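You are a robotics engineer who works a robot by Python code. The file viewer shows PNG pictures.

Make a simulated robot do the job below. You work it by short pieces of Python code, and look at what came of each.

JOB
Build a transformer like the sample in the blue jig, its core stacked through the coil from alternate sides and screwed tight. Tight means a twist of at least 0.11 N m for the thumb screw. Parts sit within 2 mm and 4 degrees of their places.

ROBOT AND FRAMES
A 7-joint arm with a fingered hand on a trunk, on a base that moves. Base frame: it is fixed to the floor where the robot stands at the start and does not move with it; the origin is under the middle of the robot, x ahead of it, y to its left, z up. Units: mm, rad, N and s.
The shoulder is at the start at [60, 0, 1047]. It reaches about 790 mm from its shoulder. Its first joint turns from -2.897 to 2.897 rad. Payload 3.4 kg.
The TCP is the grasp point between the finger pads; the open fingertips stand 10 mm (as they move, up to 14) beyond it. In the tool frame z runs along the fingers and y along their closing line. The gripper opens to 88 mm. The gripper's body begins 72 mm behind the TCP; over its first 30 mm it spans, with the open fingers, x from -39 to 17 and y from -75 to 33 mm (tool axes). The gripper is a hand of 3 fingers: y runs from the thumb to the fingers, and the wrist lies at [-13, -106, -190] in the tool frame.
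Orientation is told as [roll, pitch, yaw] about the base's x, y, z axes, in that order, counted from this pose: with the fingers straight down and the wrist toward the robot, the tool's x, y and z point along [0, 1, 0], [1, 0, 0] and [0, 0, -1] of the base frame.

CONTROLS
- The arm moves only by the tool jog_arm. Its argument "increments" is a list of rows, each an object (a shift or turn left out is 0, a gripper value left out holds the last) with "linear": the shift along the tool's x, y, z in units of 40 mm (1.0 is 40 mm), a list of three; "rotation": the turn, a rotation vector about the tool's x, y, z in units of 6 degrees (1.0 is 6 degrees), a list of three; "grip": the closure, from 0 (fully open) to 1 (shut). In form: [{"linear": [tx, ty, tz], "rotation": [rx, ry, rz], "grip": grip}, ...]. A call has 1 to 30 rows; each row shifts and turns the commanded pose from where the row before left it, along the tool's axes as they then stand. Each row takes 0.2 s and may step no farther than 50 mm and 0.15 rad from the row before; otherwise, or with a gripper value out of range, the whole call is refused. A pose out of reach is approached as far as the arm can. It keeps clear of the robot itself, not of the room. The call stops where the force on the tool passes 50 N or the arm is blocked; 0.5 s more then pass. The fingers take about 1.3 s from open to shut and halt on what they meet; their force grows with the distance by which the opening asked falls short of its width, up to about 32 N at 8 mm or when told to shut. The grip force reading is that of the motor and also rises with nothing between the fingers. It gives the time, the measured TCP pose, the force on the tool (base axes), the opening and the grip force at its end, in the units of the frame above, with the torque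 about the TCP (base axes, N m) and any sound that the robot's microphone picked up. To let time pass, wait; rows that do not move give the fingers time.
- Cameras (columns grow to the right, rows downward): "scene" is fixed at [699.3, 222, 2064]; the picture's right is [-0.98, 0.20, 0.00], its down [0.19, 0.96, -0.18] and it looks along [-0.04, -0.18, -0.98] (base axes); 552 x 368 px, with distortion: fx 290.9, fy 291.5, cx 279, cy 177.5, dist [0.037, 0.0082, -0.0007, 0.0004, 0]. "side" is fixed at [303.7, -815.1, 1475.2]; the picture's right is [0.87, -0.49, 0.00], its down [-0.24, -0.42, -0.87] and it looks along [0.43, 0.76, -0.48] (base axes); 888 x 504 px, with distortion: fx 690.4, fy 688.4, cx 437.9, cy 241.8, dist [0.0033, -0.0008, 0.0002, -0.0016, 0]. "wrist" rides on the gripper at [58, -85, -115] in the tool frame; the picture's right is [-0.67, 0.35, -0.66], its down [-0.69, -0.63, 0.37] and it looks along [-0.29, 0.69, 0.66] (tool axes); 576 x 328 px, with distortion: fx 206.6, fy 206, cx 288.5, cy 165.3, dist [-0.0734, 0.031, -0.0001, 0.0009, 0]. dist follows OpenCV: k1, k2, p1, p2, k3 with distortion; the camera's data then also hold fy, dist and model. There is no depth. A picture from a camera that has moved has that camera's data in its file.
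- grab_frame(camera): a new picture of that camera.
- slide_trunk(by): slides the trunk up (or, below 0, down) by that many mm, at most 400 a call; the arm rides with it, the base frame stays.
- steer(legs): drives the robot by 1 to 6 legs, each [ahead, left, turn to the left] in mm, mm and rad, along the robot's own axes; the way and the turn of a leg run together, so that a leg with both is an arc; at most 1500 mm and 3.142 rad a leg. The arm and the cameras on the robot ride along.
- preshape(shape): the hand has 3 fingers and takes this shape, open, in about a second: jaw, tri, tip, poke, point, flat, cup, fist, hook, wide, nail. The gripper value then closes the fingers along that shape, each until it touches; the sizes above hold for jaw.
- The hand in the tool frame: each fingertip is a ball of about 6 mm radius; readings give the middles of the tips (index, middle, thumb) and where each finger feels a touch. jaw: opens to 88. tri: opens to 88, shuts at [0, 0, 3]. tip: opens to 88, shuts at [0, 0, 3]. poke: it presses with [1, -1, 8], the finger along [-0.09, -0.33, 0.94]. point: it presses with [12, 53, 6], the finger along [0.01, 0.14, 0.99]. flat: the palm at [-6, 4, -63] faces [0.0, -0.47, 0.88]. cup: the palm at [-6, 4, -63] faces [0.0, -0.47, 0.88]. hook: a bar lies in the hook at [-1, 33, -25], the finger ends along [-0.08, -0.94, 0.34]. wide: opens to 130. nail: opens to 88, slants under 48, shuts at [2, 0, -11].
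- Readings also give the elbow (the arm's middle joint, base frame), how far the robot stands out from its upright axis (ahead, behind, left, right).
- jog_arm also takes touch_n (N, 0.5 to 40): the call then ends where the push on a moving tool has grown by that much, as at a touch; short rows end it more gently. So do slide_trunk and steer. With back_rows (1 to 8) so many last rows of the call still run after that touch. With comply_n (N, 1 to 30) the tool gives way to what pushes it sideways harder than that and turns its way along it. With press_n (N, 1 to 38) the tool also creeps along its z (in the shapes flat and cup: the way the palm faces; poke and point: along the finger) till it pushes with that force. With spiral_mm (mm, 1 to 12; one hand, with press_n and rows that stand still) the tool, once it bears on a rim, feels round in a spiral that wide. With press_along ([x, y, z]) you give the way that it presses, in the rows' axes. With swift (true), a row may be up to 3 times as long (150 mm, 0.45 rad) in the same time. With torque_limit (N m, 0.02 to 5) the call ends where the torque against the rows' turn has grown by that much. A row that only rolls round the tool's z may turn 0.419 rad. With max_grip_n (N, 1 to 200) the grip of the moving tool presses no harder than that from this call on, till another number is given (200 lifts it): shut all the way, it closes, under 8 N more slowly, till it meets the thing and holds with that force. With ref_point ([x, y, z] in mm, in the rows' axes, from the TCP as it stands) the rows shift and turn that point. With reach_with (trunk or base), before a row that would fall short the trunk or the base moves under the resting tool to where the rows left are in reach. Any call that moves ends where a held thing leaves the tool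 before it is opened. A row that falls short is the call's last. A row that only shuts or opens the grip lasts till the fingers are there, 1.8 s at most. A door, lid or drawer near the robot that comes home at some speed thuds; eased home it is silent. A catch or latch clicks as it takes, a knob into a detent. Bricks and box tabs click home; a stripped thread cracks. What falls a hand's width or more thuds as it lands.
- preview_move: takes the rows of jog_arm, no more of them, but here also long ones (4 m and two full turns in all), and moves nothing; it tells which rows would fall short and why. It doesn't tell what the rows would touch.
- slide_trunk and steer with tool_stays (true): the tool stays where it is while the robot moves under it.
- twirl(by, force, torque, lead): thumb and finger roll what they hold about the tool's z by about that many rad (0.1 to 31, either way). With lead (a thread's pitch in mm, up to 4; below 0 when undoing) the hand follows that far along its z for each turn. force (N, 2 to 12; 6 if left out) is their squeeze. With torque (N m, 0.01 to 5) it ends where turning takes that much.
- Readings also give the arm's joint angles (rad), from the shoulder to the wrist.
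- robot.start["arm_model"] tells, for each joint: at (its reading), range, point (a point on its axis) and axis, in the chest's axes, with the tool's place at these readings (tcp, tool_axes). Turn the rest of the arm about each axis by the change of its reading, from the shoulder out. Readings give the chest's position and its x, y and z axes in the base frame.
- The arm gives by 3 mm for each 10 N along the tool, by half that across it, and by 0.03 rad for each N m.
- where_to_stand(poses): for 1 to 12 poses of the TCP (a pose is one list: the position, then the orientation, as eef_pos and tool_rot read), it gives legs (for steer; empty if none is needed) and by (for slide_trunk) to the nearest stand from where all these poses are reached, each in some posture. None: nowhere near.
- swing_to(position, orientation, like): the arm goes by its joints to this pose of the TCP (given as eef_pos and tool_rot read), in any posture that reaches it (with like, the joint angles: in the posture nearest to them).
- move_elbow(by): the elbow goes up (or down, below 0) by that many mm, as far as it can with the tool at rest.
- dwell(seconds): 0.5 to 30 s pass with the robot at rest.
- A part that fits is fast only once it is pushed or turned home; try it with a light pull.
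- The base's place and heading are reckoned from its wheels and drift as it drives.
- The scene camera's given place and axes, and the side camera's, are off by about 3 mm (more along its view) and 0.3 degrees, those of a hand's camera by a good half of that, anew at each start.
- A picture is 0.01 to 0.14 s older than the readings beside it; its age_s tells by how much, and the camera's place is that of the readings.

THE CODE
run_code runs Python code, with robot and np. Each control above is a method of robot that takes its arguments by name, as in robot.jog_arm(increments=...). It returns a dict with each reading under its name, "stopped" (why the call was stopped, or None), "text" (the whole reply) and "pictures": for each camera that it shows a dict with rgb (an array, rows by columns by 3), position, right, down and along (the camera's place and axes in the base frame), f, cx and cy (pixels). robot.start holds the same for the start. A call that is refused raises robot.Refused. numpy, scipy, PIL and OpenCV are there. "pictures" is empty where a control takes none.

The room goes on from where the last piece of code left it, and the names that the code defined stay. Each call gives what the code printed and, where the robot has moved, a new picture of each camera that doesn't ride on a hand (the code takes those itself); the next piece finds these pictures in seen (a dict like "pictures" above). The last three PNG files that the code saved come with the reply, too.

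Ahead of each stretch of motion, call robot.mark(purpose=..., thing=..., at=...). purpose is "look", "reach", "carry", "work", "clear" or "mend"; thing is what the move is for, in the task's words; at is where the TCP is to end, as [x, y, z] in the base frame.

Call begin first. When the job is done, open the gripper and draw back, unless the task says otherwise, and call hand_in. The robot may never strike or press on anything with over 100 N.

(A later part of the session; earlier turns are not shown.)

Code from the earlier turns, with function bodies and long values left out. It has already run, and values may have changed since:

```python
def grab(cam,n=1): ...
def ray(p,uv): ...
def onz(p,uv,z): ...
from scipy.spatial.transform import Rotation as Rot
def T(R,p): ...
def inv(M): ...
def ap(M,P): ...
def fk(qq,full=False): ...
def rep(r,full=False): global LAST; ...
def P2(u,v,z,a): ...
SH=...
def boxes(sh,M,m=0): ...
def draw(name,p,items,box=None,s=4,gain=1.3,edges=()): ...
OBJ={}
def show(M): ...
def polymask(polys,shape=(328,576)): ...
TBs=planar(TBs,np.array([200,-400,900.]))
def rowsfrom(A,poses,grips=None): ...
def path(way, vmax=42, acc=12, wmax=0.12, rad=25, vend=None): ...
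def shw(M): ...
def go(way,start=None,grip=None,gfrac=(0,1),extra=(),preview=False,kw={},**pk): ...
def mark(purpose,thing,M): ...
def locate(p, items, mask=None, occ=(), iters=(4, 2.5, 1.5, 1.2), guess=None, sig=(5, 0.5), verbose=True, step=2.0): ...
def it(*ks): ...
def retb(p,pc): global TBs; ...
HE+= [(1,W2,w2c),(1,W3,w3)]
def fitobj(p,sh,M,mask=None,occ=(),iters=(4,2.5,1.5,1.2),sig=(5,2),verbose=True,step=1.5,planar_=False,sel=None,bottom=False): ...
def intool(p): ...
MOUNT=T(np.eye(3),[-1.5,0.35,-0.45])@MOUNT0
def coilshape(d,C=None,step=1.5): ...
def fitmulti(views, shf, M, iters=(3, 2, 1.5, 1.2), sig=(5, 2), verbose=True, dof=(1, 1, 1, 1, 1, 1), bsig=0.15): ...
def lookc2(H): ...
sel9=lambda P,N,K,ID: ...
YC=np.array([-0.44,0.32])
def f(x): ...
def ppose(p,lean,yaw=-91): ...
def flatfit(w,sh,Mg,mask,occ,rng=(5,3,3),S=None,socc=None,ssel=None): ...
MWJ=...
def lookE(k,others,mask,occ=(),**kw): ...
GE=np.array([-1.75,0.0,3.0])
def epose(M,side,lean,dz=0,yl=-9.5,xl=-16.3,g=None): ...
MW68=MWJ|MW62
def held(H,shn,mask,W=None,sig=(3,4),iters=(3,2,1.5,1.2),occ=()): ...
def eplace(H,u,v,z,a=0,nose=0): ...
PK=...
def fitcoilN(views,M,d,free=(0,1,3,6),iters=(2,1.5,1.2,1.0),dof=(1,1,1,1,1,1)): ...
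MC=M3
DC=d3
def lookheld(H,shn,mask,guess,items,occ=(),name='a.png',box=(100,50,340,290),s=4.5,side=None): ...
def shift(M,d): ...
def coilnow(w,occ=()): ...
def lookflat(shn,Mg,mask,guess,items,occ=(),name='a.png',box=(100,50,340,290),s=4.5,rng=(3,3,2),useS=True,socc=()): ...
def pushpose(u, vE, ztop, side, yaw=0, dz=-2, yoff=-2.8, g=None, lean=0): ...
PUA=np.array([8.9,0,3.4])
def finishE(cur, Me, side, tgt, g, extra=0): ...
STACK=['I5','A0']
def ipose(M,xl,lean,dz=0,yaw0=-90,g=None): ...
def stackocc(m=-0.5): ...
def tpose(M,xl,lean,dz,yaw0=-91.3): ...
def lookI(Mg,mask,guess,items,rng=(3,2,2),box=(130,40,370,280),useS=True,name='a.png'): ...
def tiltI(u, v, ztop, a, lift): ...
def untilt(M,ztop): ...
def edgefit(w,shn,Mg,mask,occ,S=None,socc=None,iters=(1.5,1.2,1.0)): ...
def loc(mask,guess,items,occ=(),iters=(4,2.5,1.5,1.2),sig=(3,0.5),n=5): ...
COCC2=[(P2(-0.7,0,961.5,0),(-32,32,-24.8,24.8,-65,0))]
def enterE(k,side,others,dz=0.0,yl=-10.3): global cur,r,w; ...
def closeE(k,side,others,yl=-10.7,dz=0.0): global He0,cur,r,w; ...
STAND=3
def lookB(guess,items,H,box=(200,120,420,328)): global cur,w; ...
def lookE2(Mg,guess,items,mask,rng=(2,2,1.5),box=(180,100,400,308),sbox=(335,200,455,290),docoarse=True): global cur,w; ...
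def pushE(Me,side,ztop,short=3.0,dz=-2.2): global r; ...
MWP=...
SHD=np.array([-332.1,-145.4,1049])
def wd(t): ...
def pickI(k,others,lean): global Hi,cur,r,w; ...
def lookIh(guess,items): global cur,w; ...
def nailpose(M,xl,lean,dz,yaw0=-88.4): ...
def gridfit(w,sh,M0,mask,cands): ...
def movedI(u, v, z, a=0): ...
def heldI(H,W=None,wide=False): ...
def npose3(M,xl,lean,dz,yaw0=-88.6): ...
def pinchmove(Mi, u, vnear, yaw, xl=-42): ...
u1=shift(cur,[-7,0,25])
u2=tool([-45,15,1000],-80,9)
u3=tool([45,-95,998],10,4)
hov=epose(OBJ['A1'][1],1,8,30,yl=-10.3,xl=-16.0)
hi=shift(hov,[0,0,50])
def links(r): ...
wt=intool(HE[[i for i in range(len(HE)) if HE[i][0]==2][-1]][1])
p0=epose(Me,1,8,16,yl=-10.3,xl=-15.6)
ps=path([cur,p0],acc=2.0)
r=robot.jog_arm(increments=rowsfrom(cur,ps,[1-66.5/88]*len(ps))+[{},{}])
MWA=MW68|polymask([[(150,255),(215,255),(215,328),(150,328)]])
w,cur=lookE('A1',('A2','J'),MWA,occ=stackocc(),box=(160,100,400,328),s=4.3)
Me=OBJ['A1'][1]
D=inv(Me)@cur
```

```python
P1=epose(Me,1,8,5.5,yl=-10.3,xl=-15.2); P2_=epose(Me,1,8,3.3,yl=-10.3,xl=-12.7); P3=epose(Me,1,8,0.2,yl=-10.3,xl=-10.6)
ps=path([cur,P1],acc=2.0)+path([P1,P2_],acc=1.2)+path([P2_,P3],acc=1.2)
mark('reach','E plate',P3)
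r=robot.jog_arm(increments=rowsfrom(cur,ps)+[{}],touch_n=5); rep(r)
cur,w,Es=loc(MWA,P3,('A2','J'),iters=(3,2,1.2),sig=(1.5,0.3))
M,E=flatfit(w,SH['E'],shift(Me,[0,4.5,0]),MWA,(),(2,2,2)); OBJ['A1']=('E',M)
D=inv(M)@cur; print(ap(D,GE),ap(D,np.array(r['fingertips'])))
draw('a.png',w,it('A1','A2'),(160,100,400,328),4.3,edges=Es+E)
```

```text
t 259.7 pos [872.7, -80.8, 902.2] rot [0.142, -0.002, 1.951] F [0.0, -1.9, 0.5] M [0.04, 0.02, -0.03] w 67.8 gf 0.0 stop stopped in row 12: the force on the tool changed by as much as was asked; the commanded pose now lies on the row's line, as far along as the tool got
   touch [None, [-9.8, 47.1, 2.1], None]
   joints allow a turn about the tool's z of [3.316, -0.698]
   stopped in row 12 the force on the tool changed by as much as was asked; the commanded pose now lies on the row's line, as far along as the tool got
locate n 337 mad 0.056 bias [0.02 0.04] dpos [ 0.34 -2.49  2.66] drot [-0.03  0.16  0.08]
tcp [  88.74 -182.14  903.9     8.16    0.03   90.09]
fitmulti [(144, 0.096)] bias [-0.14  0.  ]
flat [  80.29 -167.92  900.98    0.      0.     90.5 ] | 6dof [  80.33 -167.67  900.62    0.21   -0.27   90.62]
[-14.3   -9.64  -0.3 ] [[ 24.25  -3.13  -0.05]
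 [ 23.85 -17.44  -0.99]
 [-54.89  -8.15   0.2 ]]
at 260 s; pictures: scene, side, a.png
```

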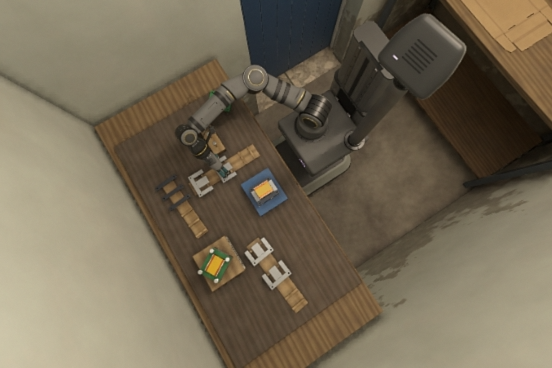

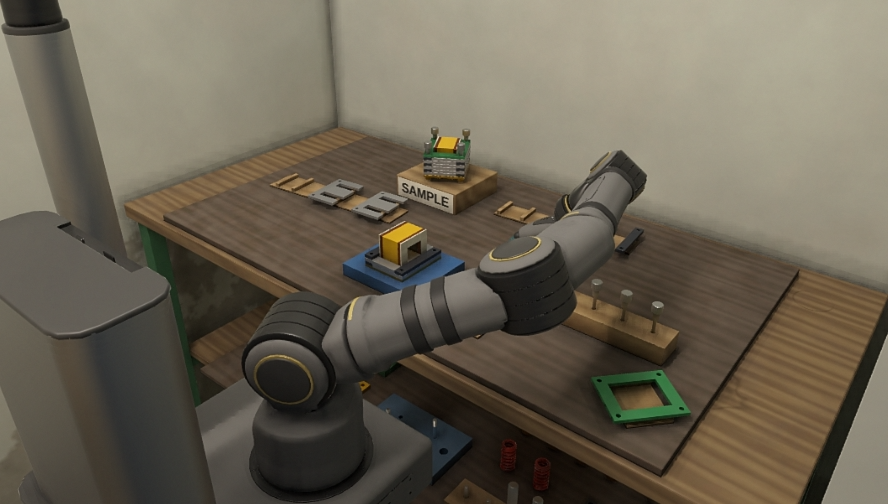

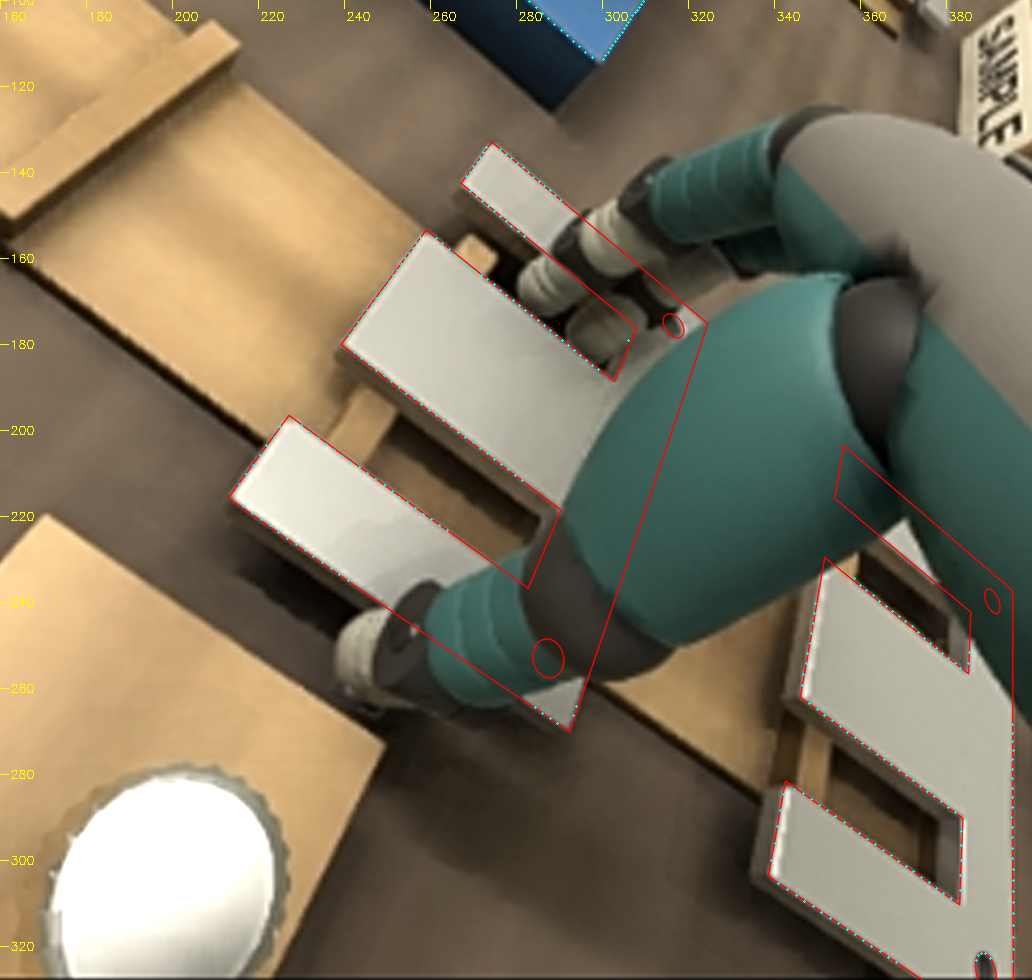

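```python
Me=OBJ['A1'][1]
t1=shift(cur,[0.6,0.8,0]); t2=shift(cur,[0.8,1.2,-2.9])
rows=[{'grip':1-63.4/88},{}]+rowsfrom(cur,[t1]+path([t1,t2],acc=1.0))+[{}]
r=robot.jog_arm(increments=rows,touch_n=9); rep(r)
cur,w,Es=loc(MWA,t2,('A2','J'),iters=(3,2,1.2),sig=(1.5,0.3))
M,E=flatfit(w,SH['E'],shift(Me,[0,2.5,0]),MWA,(),(2,2,2)); OBJ['A1']=('E',M)
D=inv(M)@cur; print(ap(D,GE),ap(D,np.array(r['fingertips'])))
draw('a.png',w,it('A1','A2'),(160,100,400,328),4.3,edges=Es+E)
```

```text
t 261.6 pos [873.0, -79.5, 901.3] rot [0.142, 0.0, 1.951] F [1.1, -0.5, 1.6] M [0.02, 0.01, -0.01] w 61.7 gf 0.8 stop None
   touch [[5.2, 30.7, 3.5], [-9.0, 42.1, 0.0], [0.7, -31.7, 2.3]]
   joints allow a turn about the tool's z of [3.316, -0.698]
locate n 334 mad 0.065 bias [0.03 0.05] dpos [-0.88 -0.35  0.7 ] drot [-0.11 -0.03 -0.04]
tcp [  88.79 -181.54  901.56    8.13    0.13   90.05]
fitmulti [(139, 0.117)] bias [-0.15  0.  ]
flat [  80.28 -166.58  900.98    0.      0.     90.48] | 6dof [  80.33 -166.28  900.58    0.24   -0.34   90.62]
[-15.06  -9.69  -2.63] [[ 21.99  -3.22  -1.55]
 [ 21.39 -16.87  -3.5 ]
 [-53.54  -7.53  -1.17]]
at 262 s; pictures: scene, side, a.png
```

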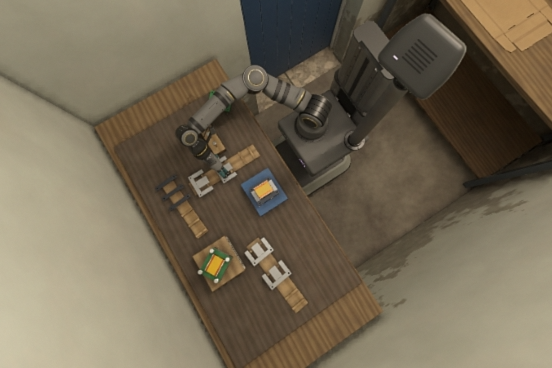

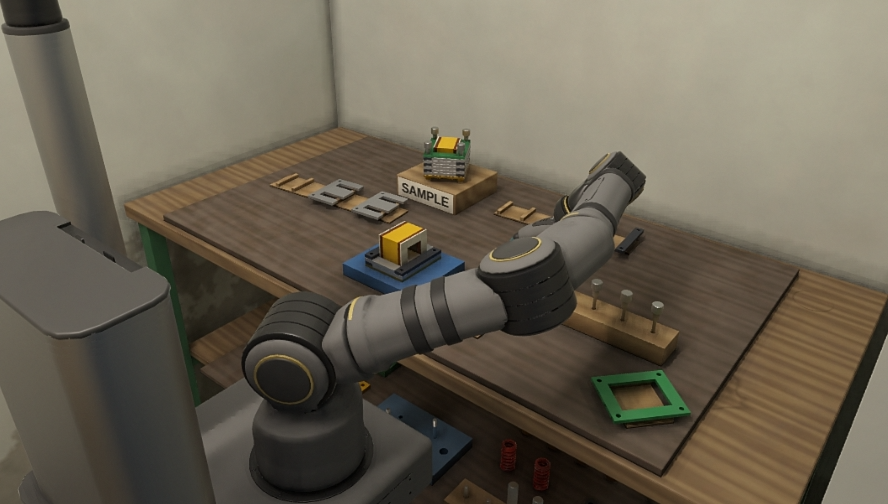

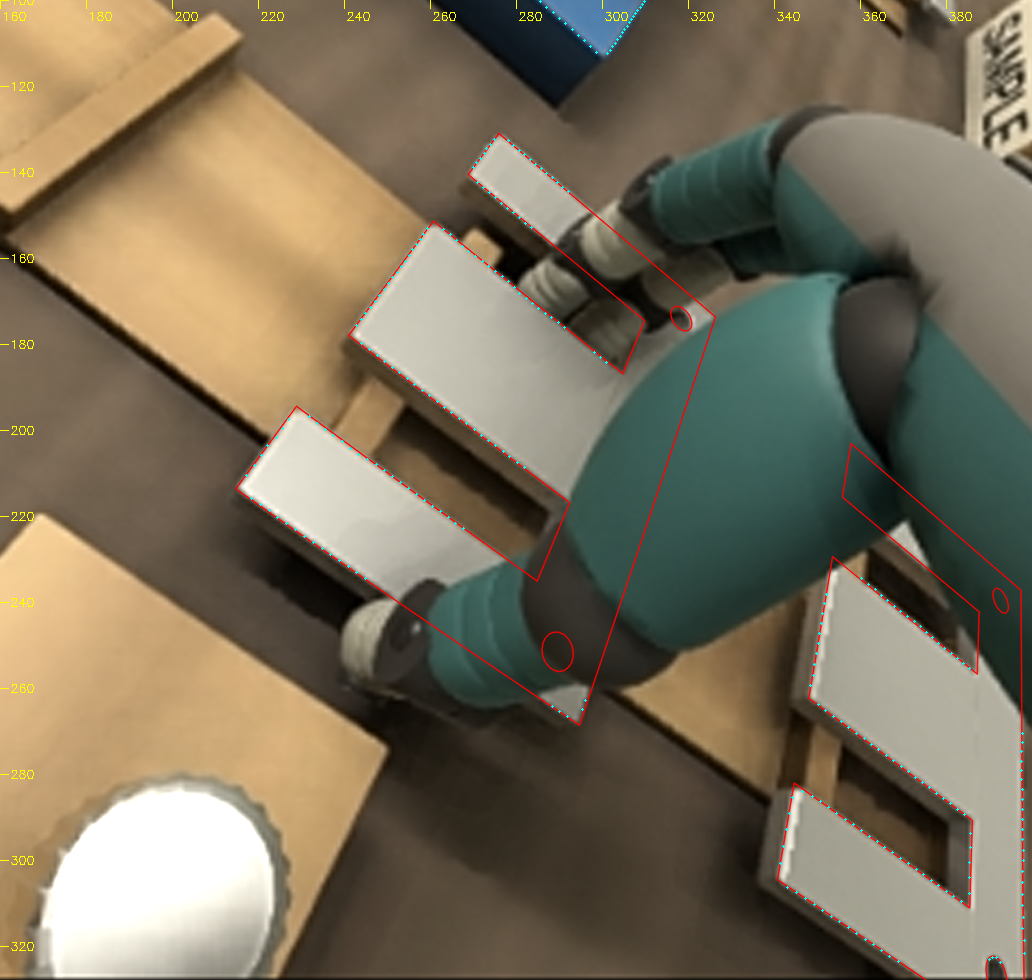

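```python
t2=shift(cur,[0.9,0,-1.1])
r=robot.jog_arm(increments=rowsfrom(cur,[t2])+[{},{},{'grip':1},{},{}],max_grip_n=14); rep(r)
cur,w,Es=loc(MWA,t2,('A2','J'),iters=(3,2,1.2),sig=(1.5,0.3))
M,E=flatfit(w,SH['E'],OBJ['A1'][1],MWA,(),(2,2,2)); OBJ['A1']=('E',M)
D=inv(M)@cur; print(ap(D,GE),[None if t is None else ap(D,t) for t in r['touch']]); He0=inv(cur)@M
```

```text
t 263.1 pos [872.4, -79.6, 899.8] rot [0.142, 0.0, 1.951] F [-0.2, -0.7, 2.7] M [-0.01, 0.03, 0.0] w 58.7 gf 13.8 stop None
   mean force [-0.21, -1.68, 2.23]
   touch [[5.0, 30.8, 4.1], [-9.2, 31.4, 2.0], [0.4, -32.1, 3.2]]
   joints allow a turn about the tool's z of [3.316, -0.698]
locate n 331 mad 0.077 bias [0.03 0.05] dpos [-0.71  0.48  0.49] drot [-0.02  0.01 -0.04]
tcp [  89.04 -181.13  900.92    8.14    0.15   90.01]
fitmulti [(139, 0.111)] bias [-0.12  0.  ]
flat [  80.26 -166.42  900.98    0.      0.     90.43] | 6dof [  80.29 -166.21  900.7     0.14   -0.28   90.54]
[-14.79  -9.98  -3.28] [array([16.06, -3.36, -3.49]), array([ 16.55, -17.72,  -3.42]), array([-46.88,  -7.59,  -3.09])]
at 263 s; pictures: scene, side
```

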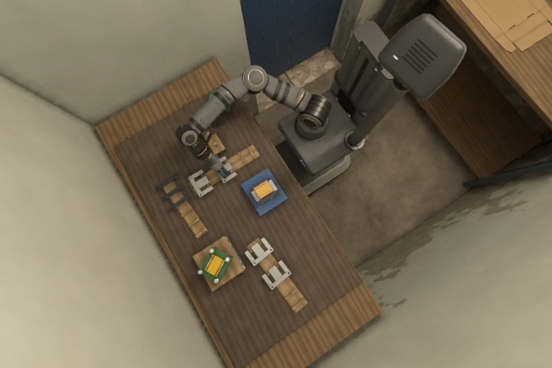

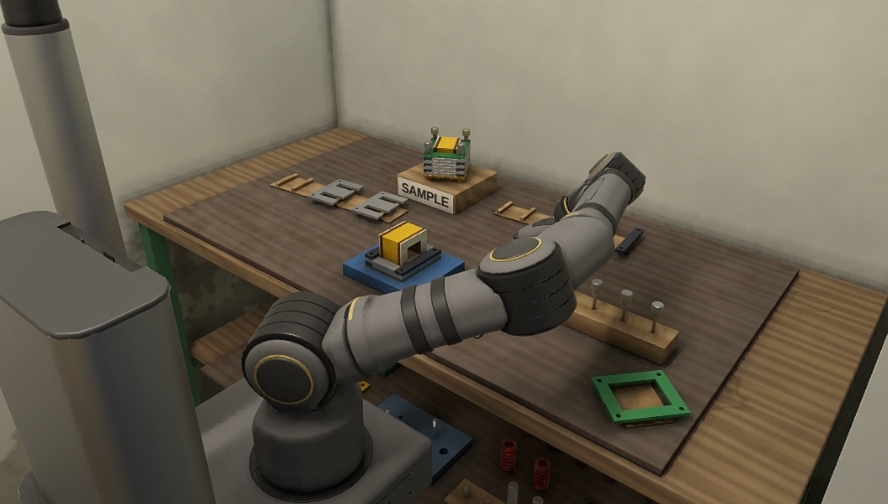

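```python
up=shift(cur,[0,5,24]); mark('carry','E plate',eplace(He0,YC[0],-27,932,0))
r=go([up],start=cur,acc=4)
He,E,W=held(He0,'E',MW68); cur=up
pre=eplace(He,-0.5,-51,933.5,0,2); mid=eplace(He,4,-82,936,12,2); print(shw(pre),wd(pre),wd(mid))
go([mid,pre],start=cur,vmax=28,wmax=0.1,acc=6,rad=20,vend=4,preview=True)
```

```text
t 264.5 pos [872.3, -74.3, 923.6] rot [0.14, 0.002, 1.951] F [0.3, -0.3, -2.3] M [-0.02, -0.02, -0.02] w 59.2 gf 13.6 stop None
   touch [[5.1, 30.5, 4.0], [-9.9, 31.1, 4.1], [-0.1, -32.6, 3.6]]
   joints allow a turn about the tool's z of [3.84, -0.698]
  now [  90.48 -176.31  924.33    8.      0.13   90.08] err [ 1.44 -0.18 -0.59] q [-2.12 -1.18 -1.67  1.31 -0.51  1.53 -1.27] tips [[5.1, 34.3, 4.3], [-9.7, 34.5, 4.0], [-0.2, -36.1, 3.4]]
fit n 143 mad 0.118 bias [-0.05  0.  ] sd [0.25 0.08 0.34 0.27 0.2  0.12]
in hand [ 0.59 -0.02 -1.1   2.37  0.03  0.39]
[-15.93 -59.54 934.59   7.77   0.11  -0.8 ] 247.86755573565617 258.8178450617711
22 every row is in reach
fingertips at the last pose, as now bent (base frame): [[762.0, 13.0, 930.0], [767.0, 0.0, 928.0], [698.0, -17.0, 930.0]]
at 264 s; pictures: scene, side
```

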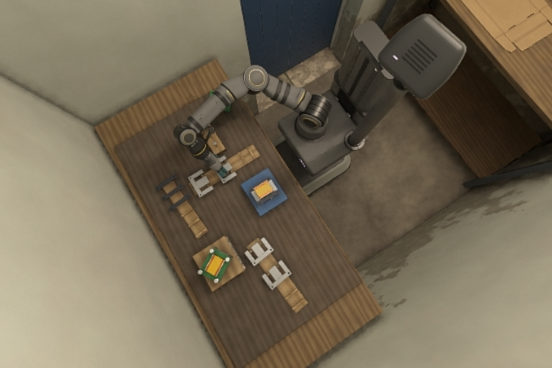

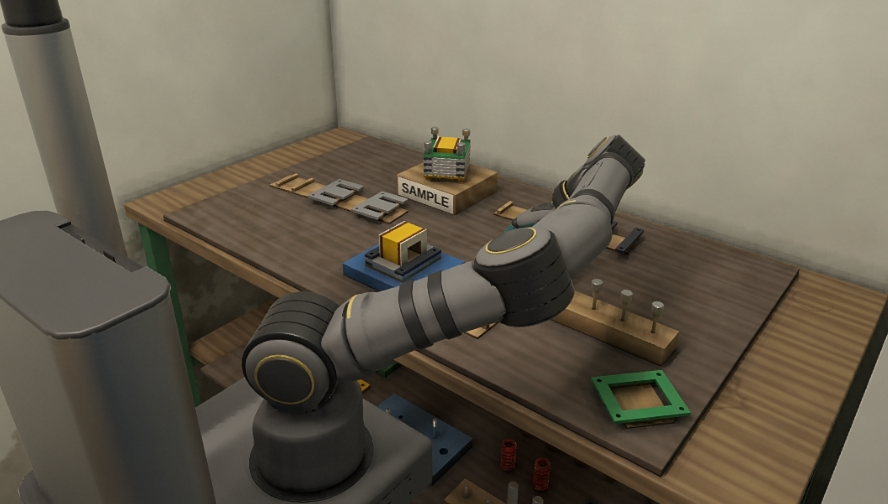

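```python
pre=eplace(He,-0.5,-52.5,933.5,0,2)
r=go([mid,pre],start=cur,vmax=28,wmax=0.1,acc=6,rad=20,vend=4,extra=[{}])
def lookA(guess,items,H,box=(100,50,340,290),sbox=(365,205,485,295)):
    global cur,w
    W=grab('wrist',6)
    H2,E=fitobj(intool(W),SH['E'],H,MW68,sig=(1,1.5),iters=(2,1.2),occ=[(inv(guess)@M,b) for M,b in COCC2],verbose=False)
    w,Es=locate(W,it(*items),MW68,occ=COCC2+stackocc()+boxes(SH['E'],guess@H2,1.5),guess=guess@MOUNT,sig=(3,0.4),iters=(5,3,2,1.5,1.2)); cur=retb(W,w); HE.append((STAND,W,w))
    print('tcp',shw(cur),'E',show(cur@H2),'slip',show(inv(H)@H2))
    Mc,Ec=fitmulti([(w,MW68,PK+stackocc(0)+boxes(SH['E'],cur@H2,1),1,sel9)],lambda C:coilshape(DC,C),MC,iters=(2,1.2),dof=(1,1,0,0,0,1),verbose=False); print('coil',show(Mc))
    draw('a.png',w,it(*items)+[(SH['E'],cur@H2)],box,4.5,edges=Es+Ec+[E])
    return H2
if not r['stopped']: He2=lookA(pre,('J','I3','B2','I4','I2','I1'),He)
```

```text
t 269.3 pos [732.0, -5.0, 933.5] rot [0.143, -0.001, 0.366] F [-0.9, -0.2, -2.3] M [-0.01, 0.04, 0.01] w 58.1 gf 14.4 stop None
   touch [[4.6, 31.1, 4.0], [-8.7, 30.5, 3.2], [0.8, -33.1, 2.6]]
   joints allow a turn about the tool's z of [2.793, -4.014]
  now [-15.19 -62.   934.87   8.15   0.16  -0.68] err [ 0.74 -0.96  0.28] q [-0.59 -0.41 -0.34  2.51 -0.44  0.4   0.64] tips [[5.1, 34.3, 4.3], [-9.7, 34.5, 4.0], [-0.4, -36.6, 1.7]]
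locate n 407 mad 0.095 bias [-0.1  -0.14] dpos [ 1.07 -1.14  0.96] drot [0.08 0.21 0.22]
tcp [-15.15 -61.7  935.19   7.85   0.32  -0.58] E [  0.26 -53.32 934.17   1.78   0.47   0.23] slip [ 0.01 -0.22  0.13 -0.3   0.26  0.01]
coil [ -0.12   0.03 960.79   0.65  -0.42   0.27]
at 269 s; pictures: scene, side, a.png
```

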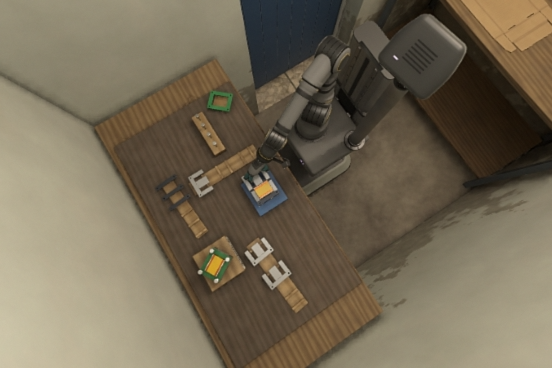

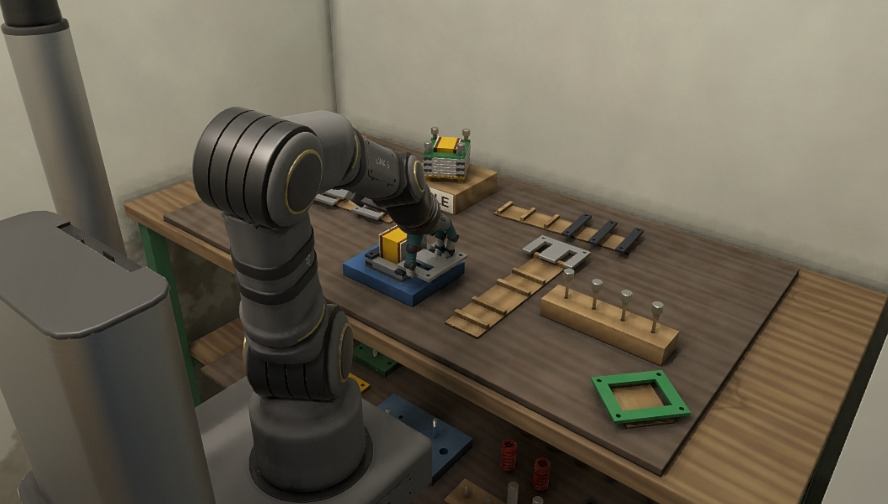

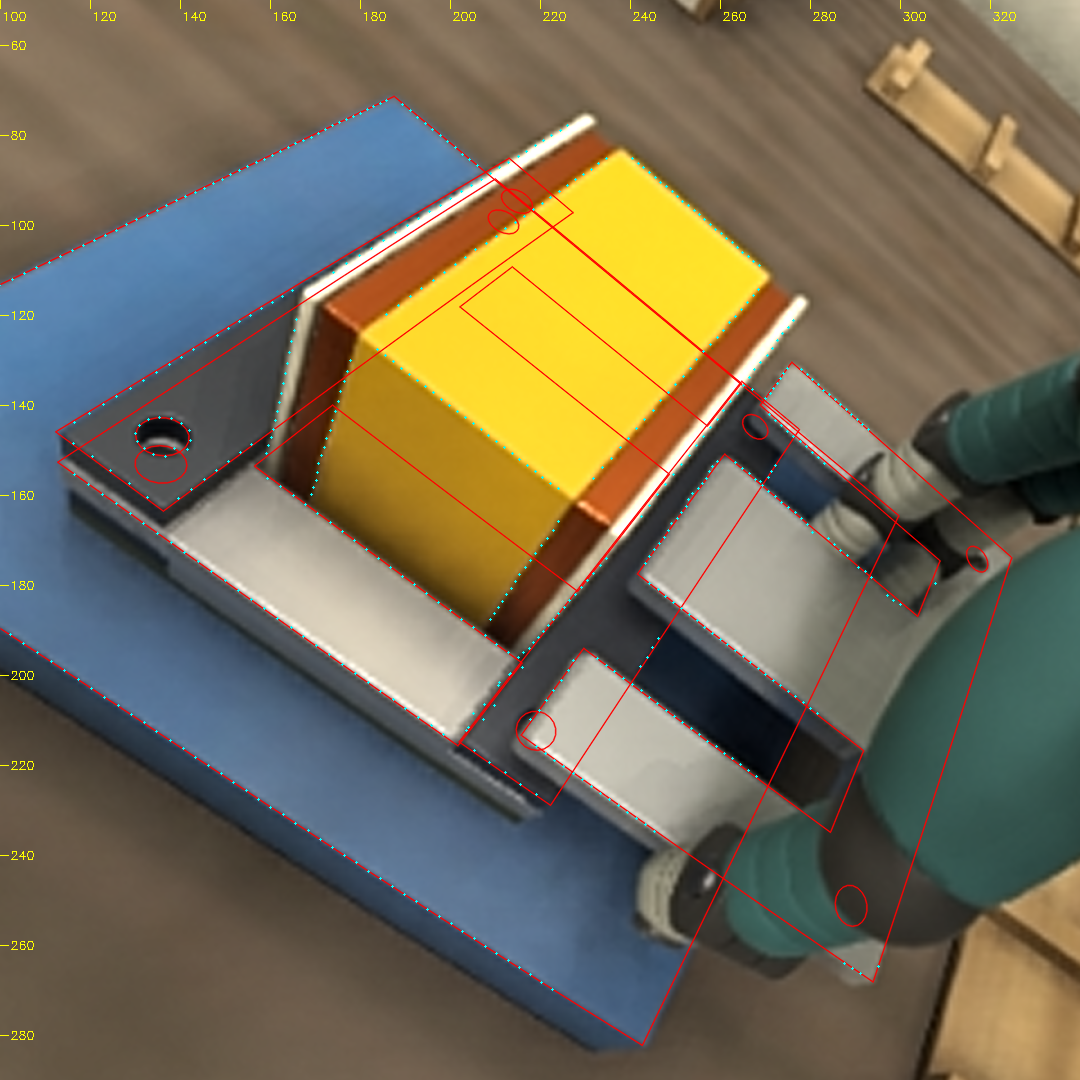

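```python
He=He2
for k in ('I3','B2','I4'):
    print(k,end=' '); M,E=edgefit(w,OBJ[k][0],OBJ[k][1],MW68,COCC2+boxes(SH['E'],cur@He,1)+[b for kk in STACK if kk!=k for b in boxes(SH[OBJ[kk][0]],OBJ[kk][1],-0.3)])
t1=eplace(He,-0.35,-49.5,933.3,0,2.2)
r=go([t1],start=cur,acc=1.5,extra=[{}])
He2=lookA(t1,('J','I3','B2','I4','I2','I1'),He)
```

```text
I3 fitmulti [(53, 0.061)] bias [-0.23 -0.09]
fit [ -0.17  31.75 928.     0.     0.    -0.86]
B2 fitmulti [(71, 0.046)] bias [-0.08  0.  ]
fit [  -0.88    0.51  922.      0.      0.   -179.86]
I4 fitmulti [(34, 0.145)] bias [0.16 0.08]
fit [ -0.14 -31.63 922.     0.     0.   179.79]
t 270.2 pos [730.5, -1.2, 932.3] rot [0.151, -0.005, 0.358] F [-0.3, 0.2, -1.6] M [0.01, 0.05, 0.03] w 58.0 gf 13.8 stop None
   touch [[5.6, 31.0, 4.2], [-9.1, 31.0, 4.0], [0.1, -31.7, 2.2]]
   joints allow a turn about the tool's z of [2.793, -4.014]
  now [-16.18 -56.7  933.34   8.56  -0.07  -0.96] err [-0.38  1.12 -0.78] q [-0.57 -0.41 -0.31  2.51 -0.45  0.39  0.68] tips [[5.1, 34.3, 4.3], [-9.7, 34.5, 4.0], [-0.4, -36.6, 1.7]]
locate n 422 mad 0.101 bias [-0.09 -0.25] dpos [0.79 0.42 0.28] drot [-0.06  0.25 -0.21]
tcp [-15.7  -57.84 934.07   8.21   0.11  -1.03] E [ -0.36 -49.28 933.35   2.73   0.42   0.23] slip [-0.14  0.3   0.16  0.59  0.18  0.43]
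coil [ -0.14   0.18 960.79   0.65  -0.42   0.32]
at 270 s; pictures: scene, side, a.png
```

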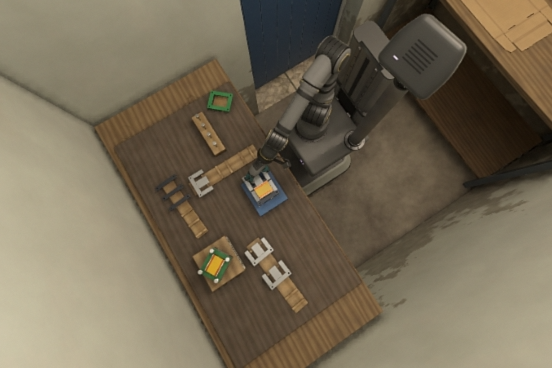

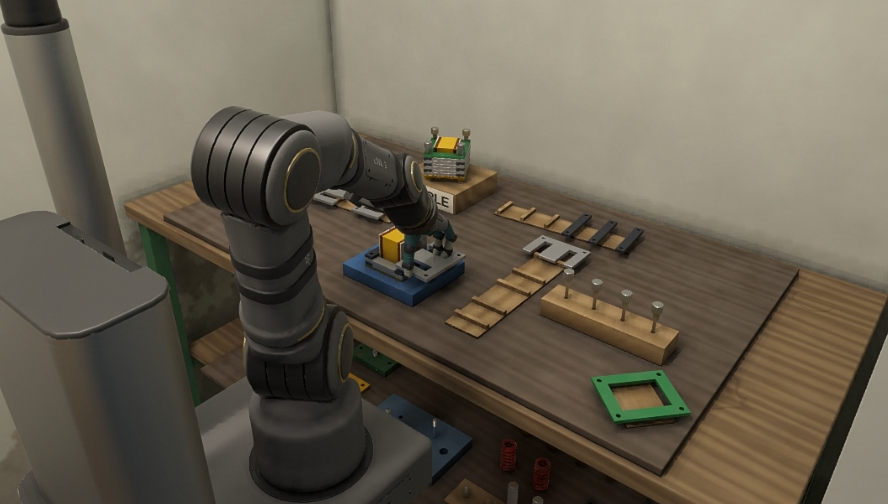

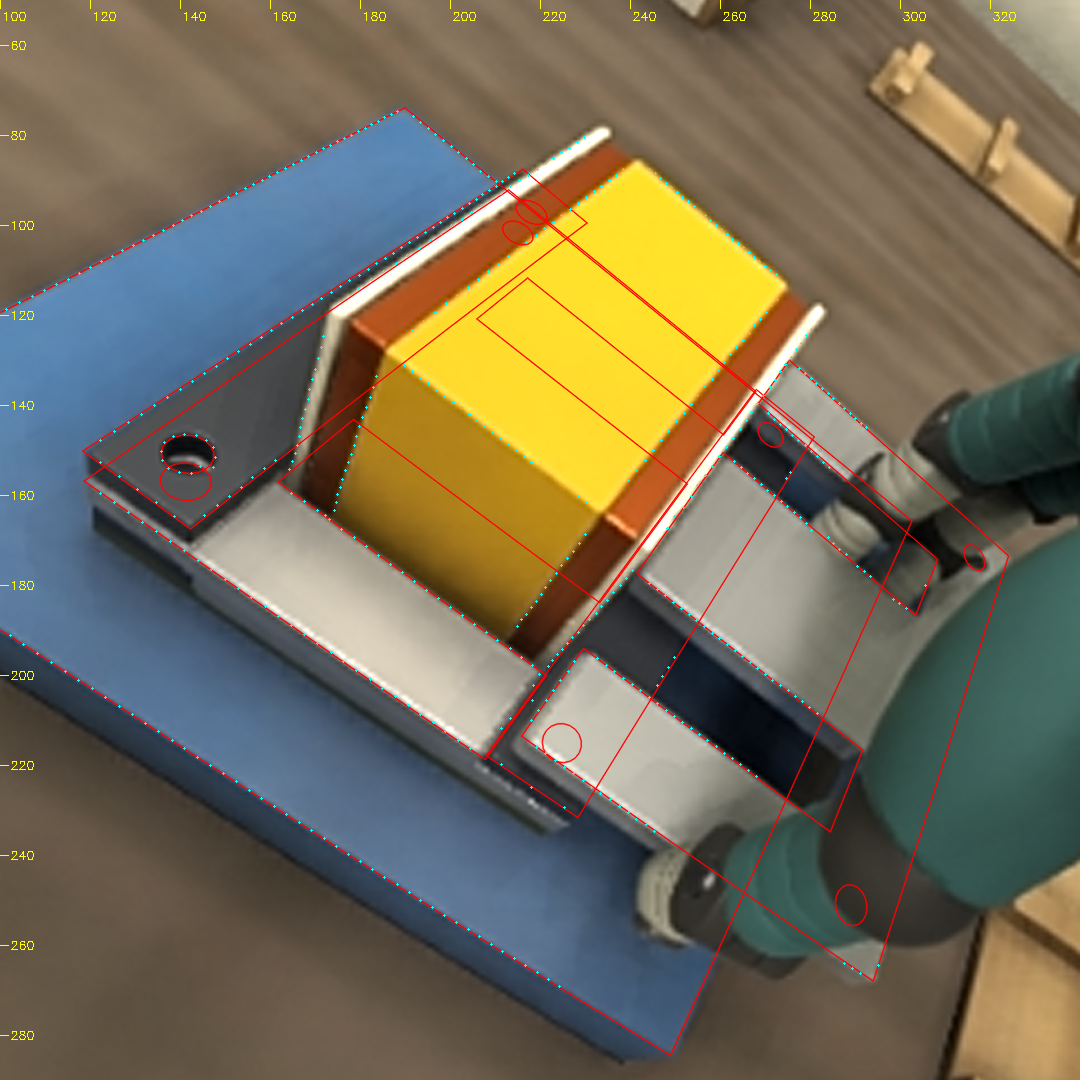

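```python
He=T(Rot.from_matrix([He[:3,:3],He2[:3,:3]]).mean().as_matrix(),(He[:3,3]+He2[:3,3])/2)
t2=eplace(He,-0.35,-26.6,932.0,0,2.4); print(shw(t2))
ps=path([cur,t2],vmax=4,acc=1.5,vend=0.8)
r=robot.jog_arm(increments=rowsfrom(cur,ps)+[{},{}],touch_n=2.2); rep(r)
He2=lookA(t2,('J','I3','B2','I2','I1'),He); print(show(cur@He))
```

```text
[-15.76 -35.01 932.73   8.17  -0.23  -1.04]
t 272.8 pos [720.6, 18.1, 930.7] rot [0.148, -0.01, 0.357] F [-0.4, -0.6, -1.5] M [0.01, 0.0, 0.03] w 56.8 gf 14.0 stop None
   mean force [0.36, 0.02, -1.96]
   touch [[4.9, 31.4, 4.0], [-10.8, 30.7, 2.9], [0.2, -31.7, 2.3]]
   joints allow a turn about the tool's z of [2.793, -4.014]
locate n 375 mad 0.114 bias [-0.17 -0.23] dpos [-0.38  0.58 -1.56] drot [-0.17 -0.16 -0.07]
tcp [-15.85 -34.9  931.53   8.    -0.39  -1.1 ] E [ -0.19 -27.1  930.68   2.16  -0.44   0.13] slip [ 0.24 -0.59 -0.11 -0.07 -0.27  0.21]
coil [ -0.56   0.25 960.79   0.65  -0.42   0.38]
[ -0.43 -26.52 930.82   2.23  -0.16  -0.07]
at 273 s; pictures: scene, side, a.png
```

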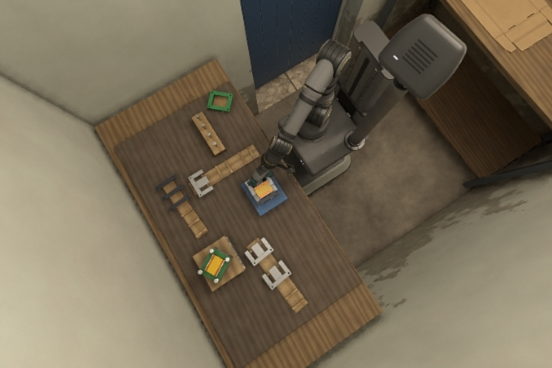

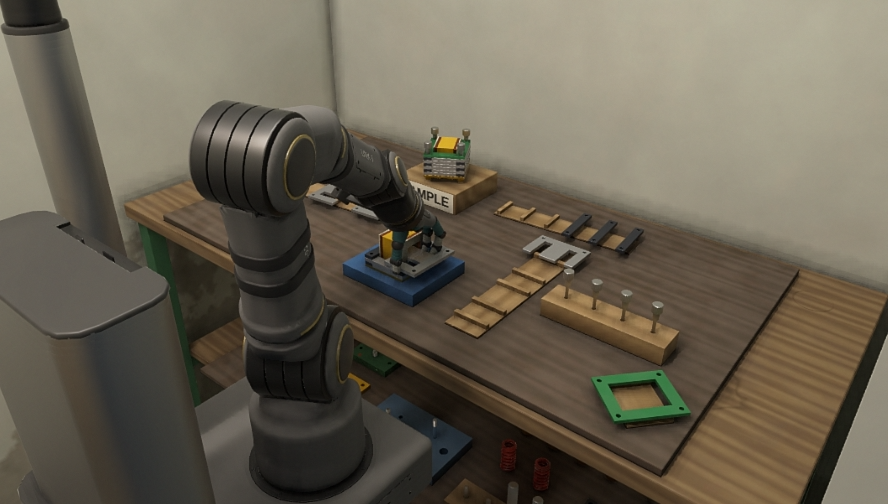

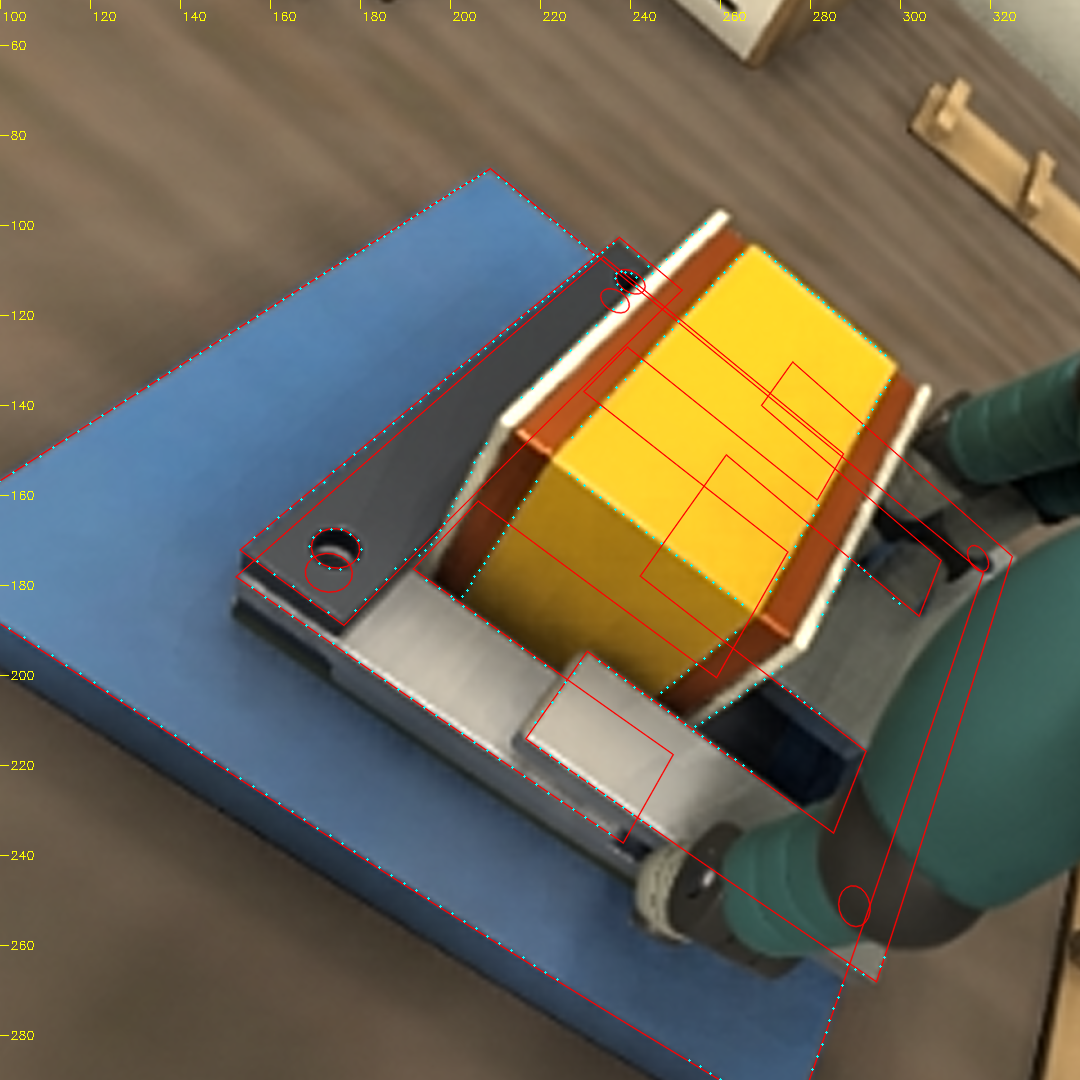

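```python
u0=shift(cur,[0,0.5,0.9]); up=shift(cur,[0,0.3,13]); mark('clear','E plate',up)
rows=rowsfrom(cur,[u0])+[{},{'grip':1-67.5/88},{},{}]+rowsfrom(u0,path([u0,up],acc=3))
r=robot.jog_arm(increments=rows); rep(r)
Me=lookE2(P2(-0.4,-26.6,928,0),up,('J','I3','B2','I2','I1'),MW68,box=(130,80,350,290),sbox=(355,205,475,295))
```

```text
t 275.7 pos [722.4, 18.2, 944.9] rot [0.148, -0.011, 0.357] F [-0.2, 0.0, 0.2] M [0.02, -0.02, 0.02] w 66.6 gf 0.1 stop None
   joints allow a turn about the tool's z of [2.793, -4.014]
locate n 322 mad 0.091 bias [-0.15 -0.2 ] dpos [-0.69 -1.09  0.65] drot [ 0.13 -0.07 -0.  ]
tcp [-16.4  -35.43 945.18   8.13  -0.45  -1.11]
fitmulti [(75, 0.15), (242, 0.099)] bias [0.04 0.11 0.06 0.02]
E [ -0.98 -26.47 928.     0.     0.    -1.55] 6dof [ -0.75 -26.41 927.61  -0.43   0.06  -1.55]
at 276 s; pictures: scene, side, a.png, b.png
```

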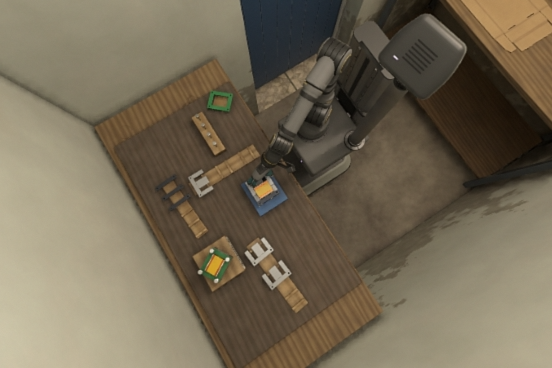

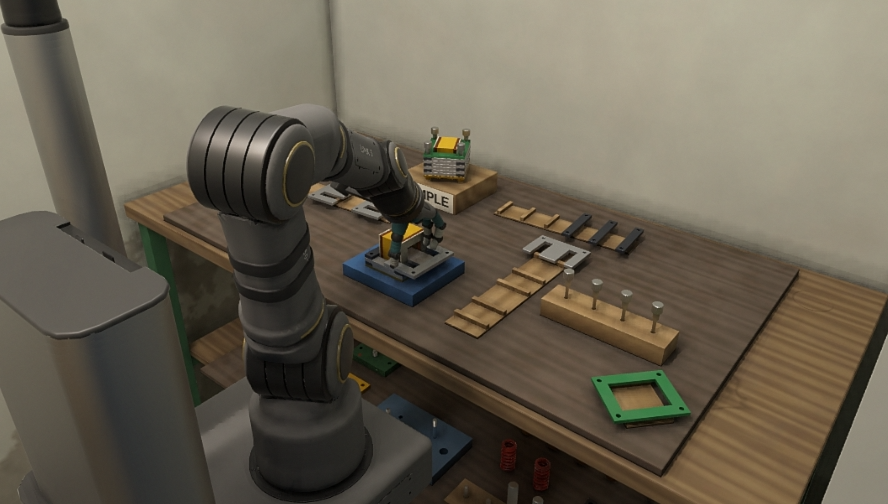

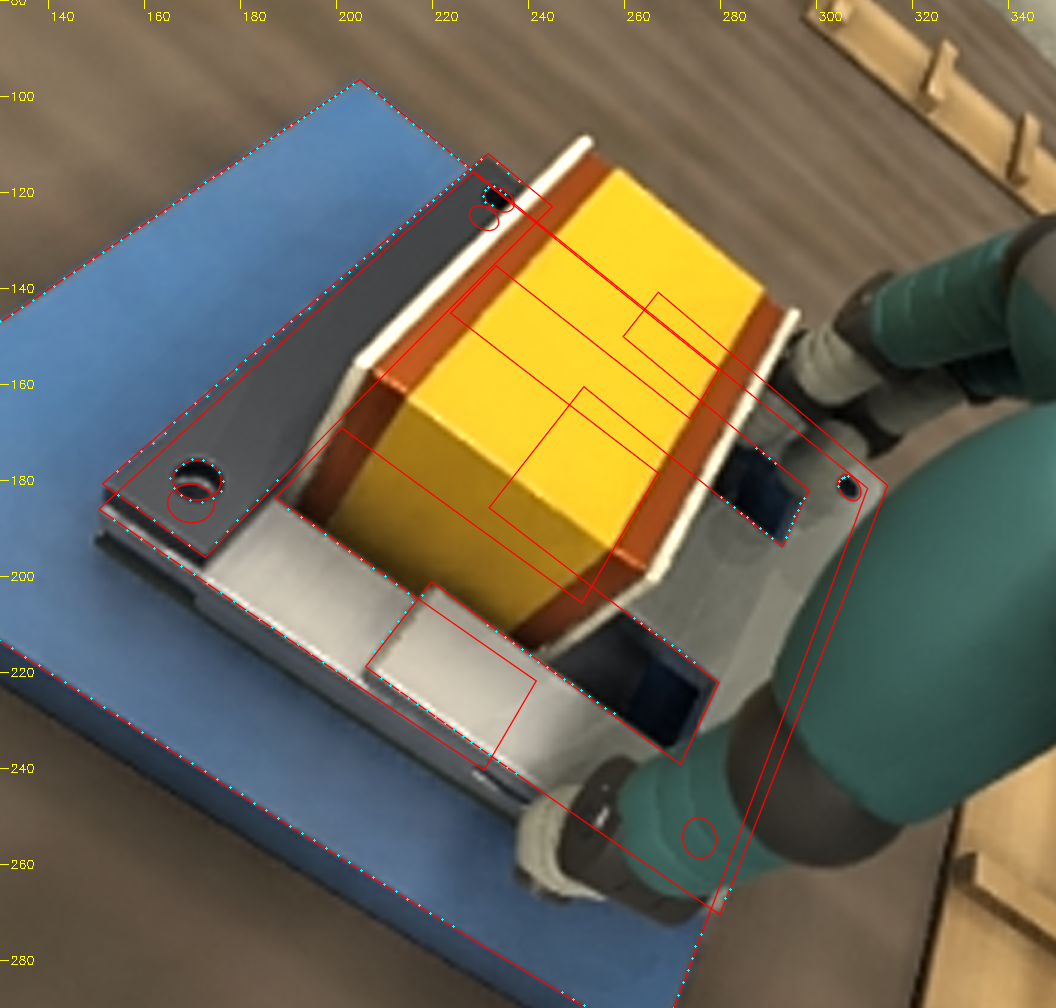

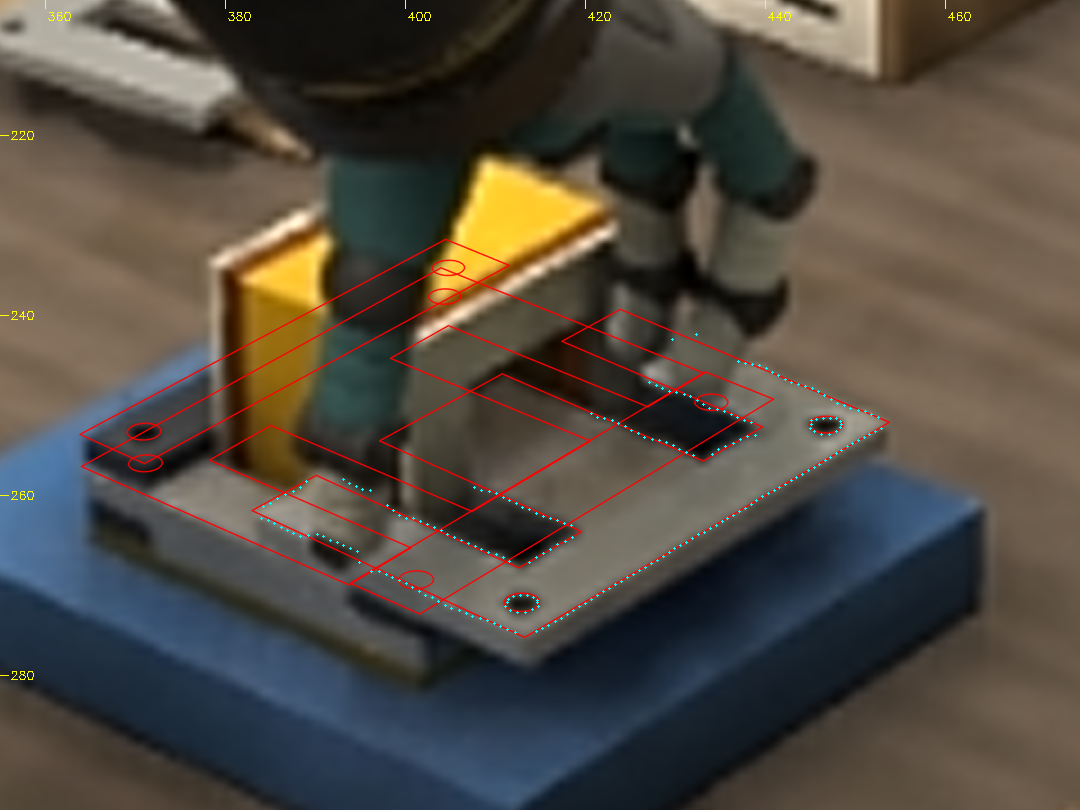

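```python
b3=pushE(Me,1,928)
if b3 is not None: Me=lookE2(P2(-0.5,-2.7,928,0),b3,('J','I3','I2','I1'),MWP,box=(90,50,320,270),sbox=(355,205,475,295)); print(ap(cur,PUA),ap(Me,[0,-40,0]))
```

```text
t 279.5 pos [740.4, 9.5, 927.7] rot [0.007, -0.007, 0.298] F [1.1, -0.2, -0.2] M [0.0, 0.03, -0.02] w 49.5 gf 0.0 stop None
   touch [[10.8, 30.2, 2.9], None, None]
   joints allow a turn about the tool's z of [3.142, -4.014]
locate n 414 mad 0.088 bias [-0.11 -0.24] dpos [-0.4   0.44 -0.5 ] drot [ 0.29 -0.28 -0.09]
tcp [ -1.06 -50.65 928.77   0.31  -0.26  -4.49]
fitmulti [(92, 0.064), (144, 0.18)] bias [ 0.02 -0.04  0.09  0.05]
E [ -0.25  -1.21 928.     0.     0.    -0.14] 6dof [  0.09  -1.18 927.44  -0.25  -0.19  -0.1 ]
[ -0.35 -41.76 925.41] [ -0.35 -41.21 928.  ]
at 280 s; pictures: scene, side, a.png, b.png
```

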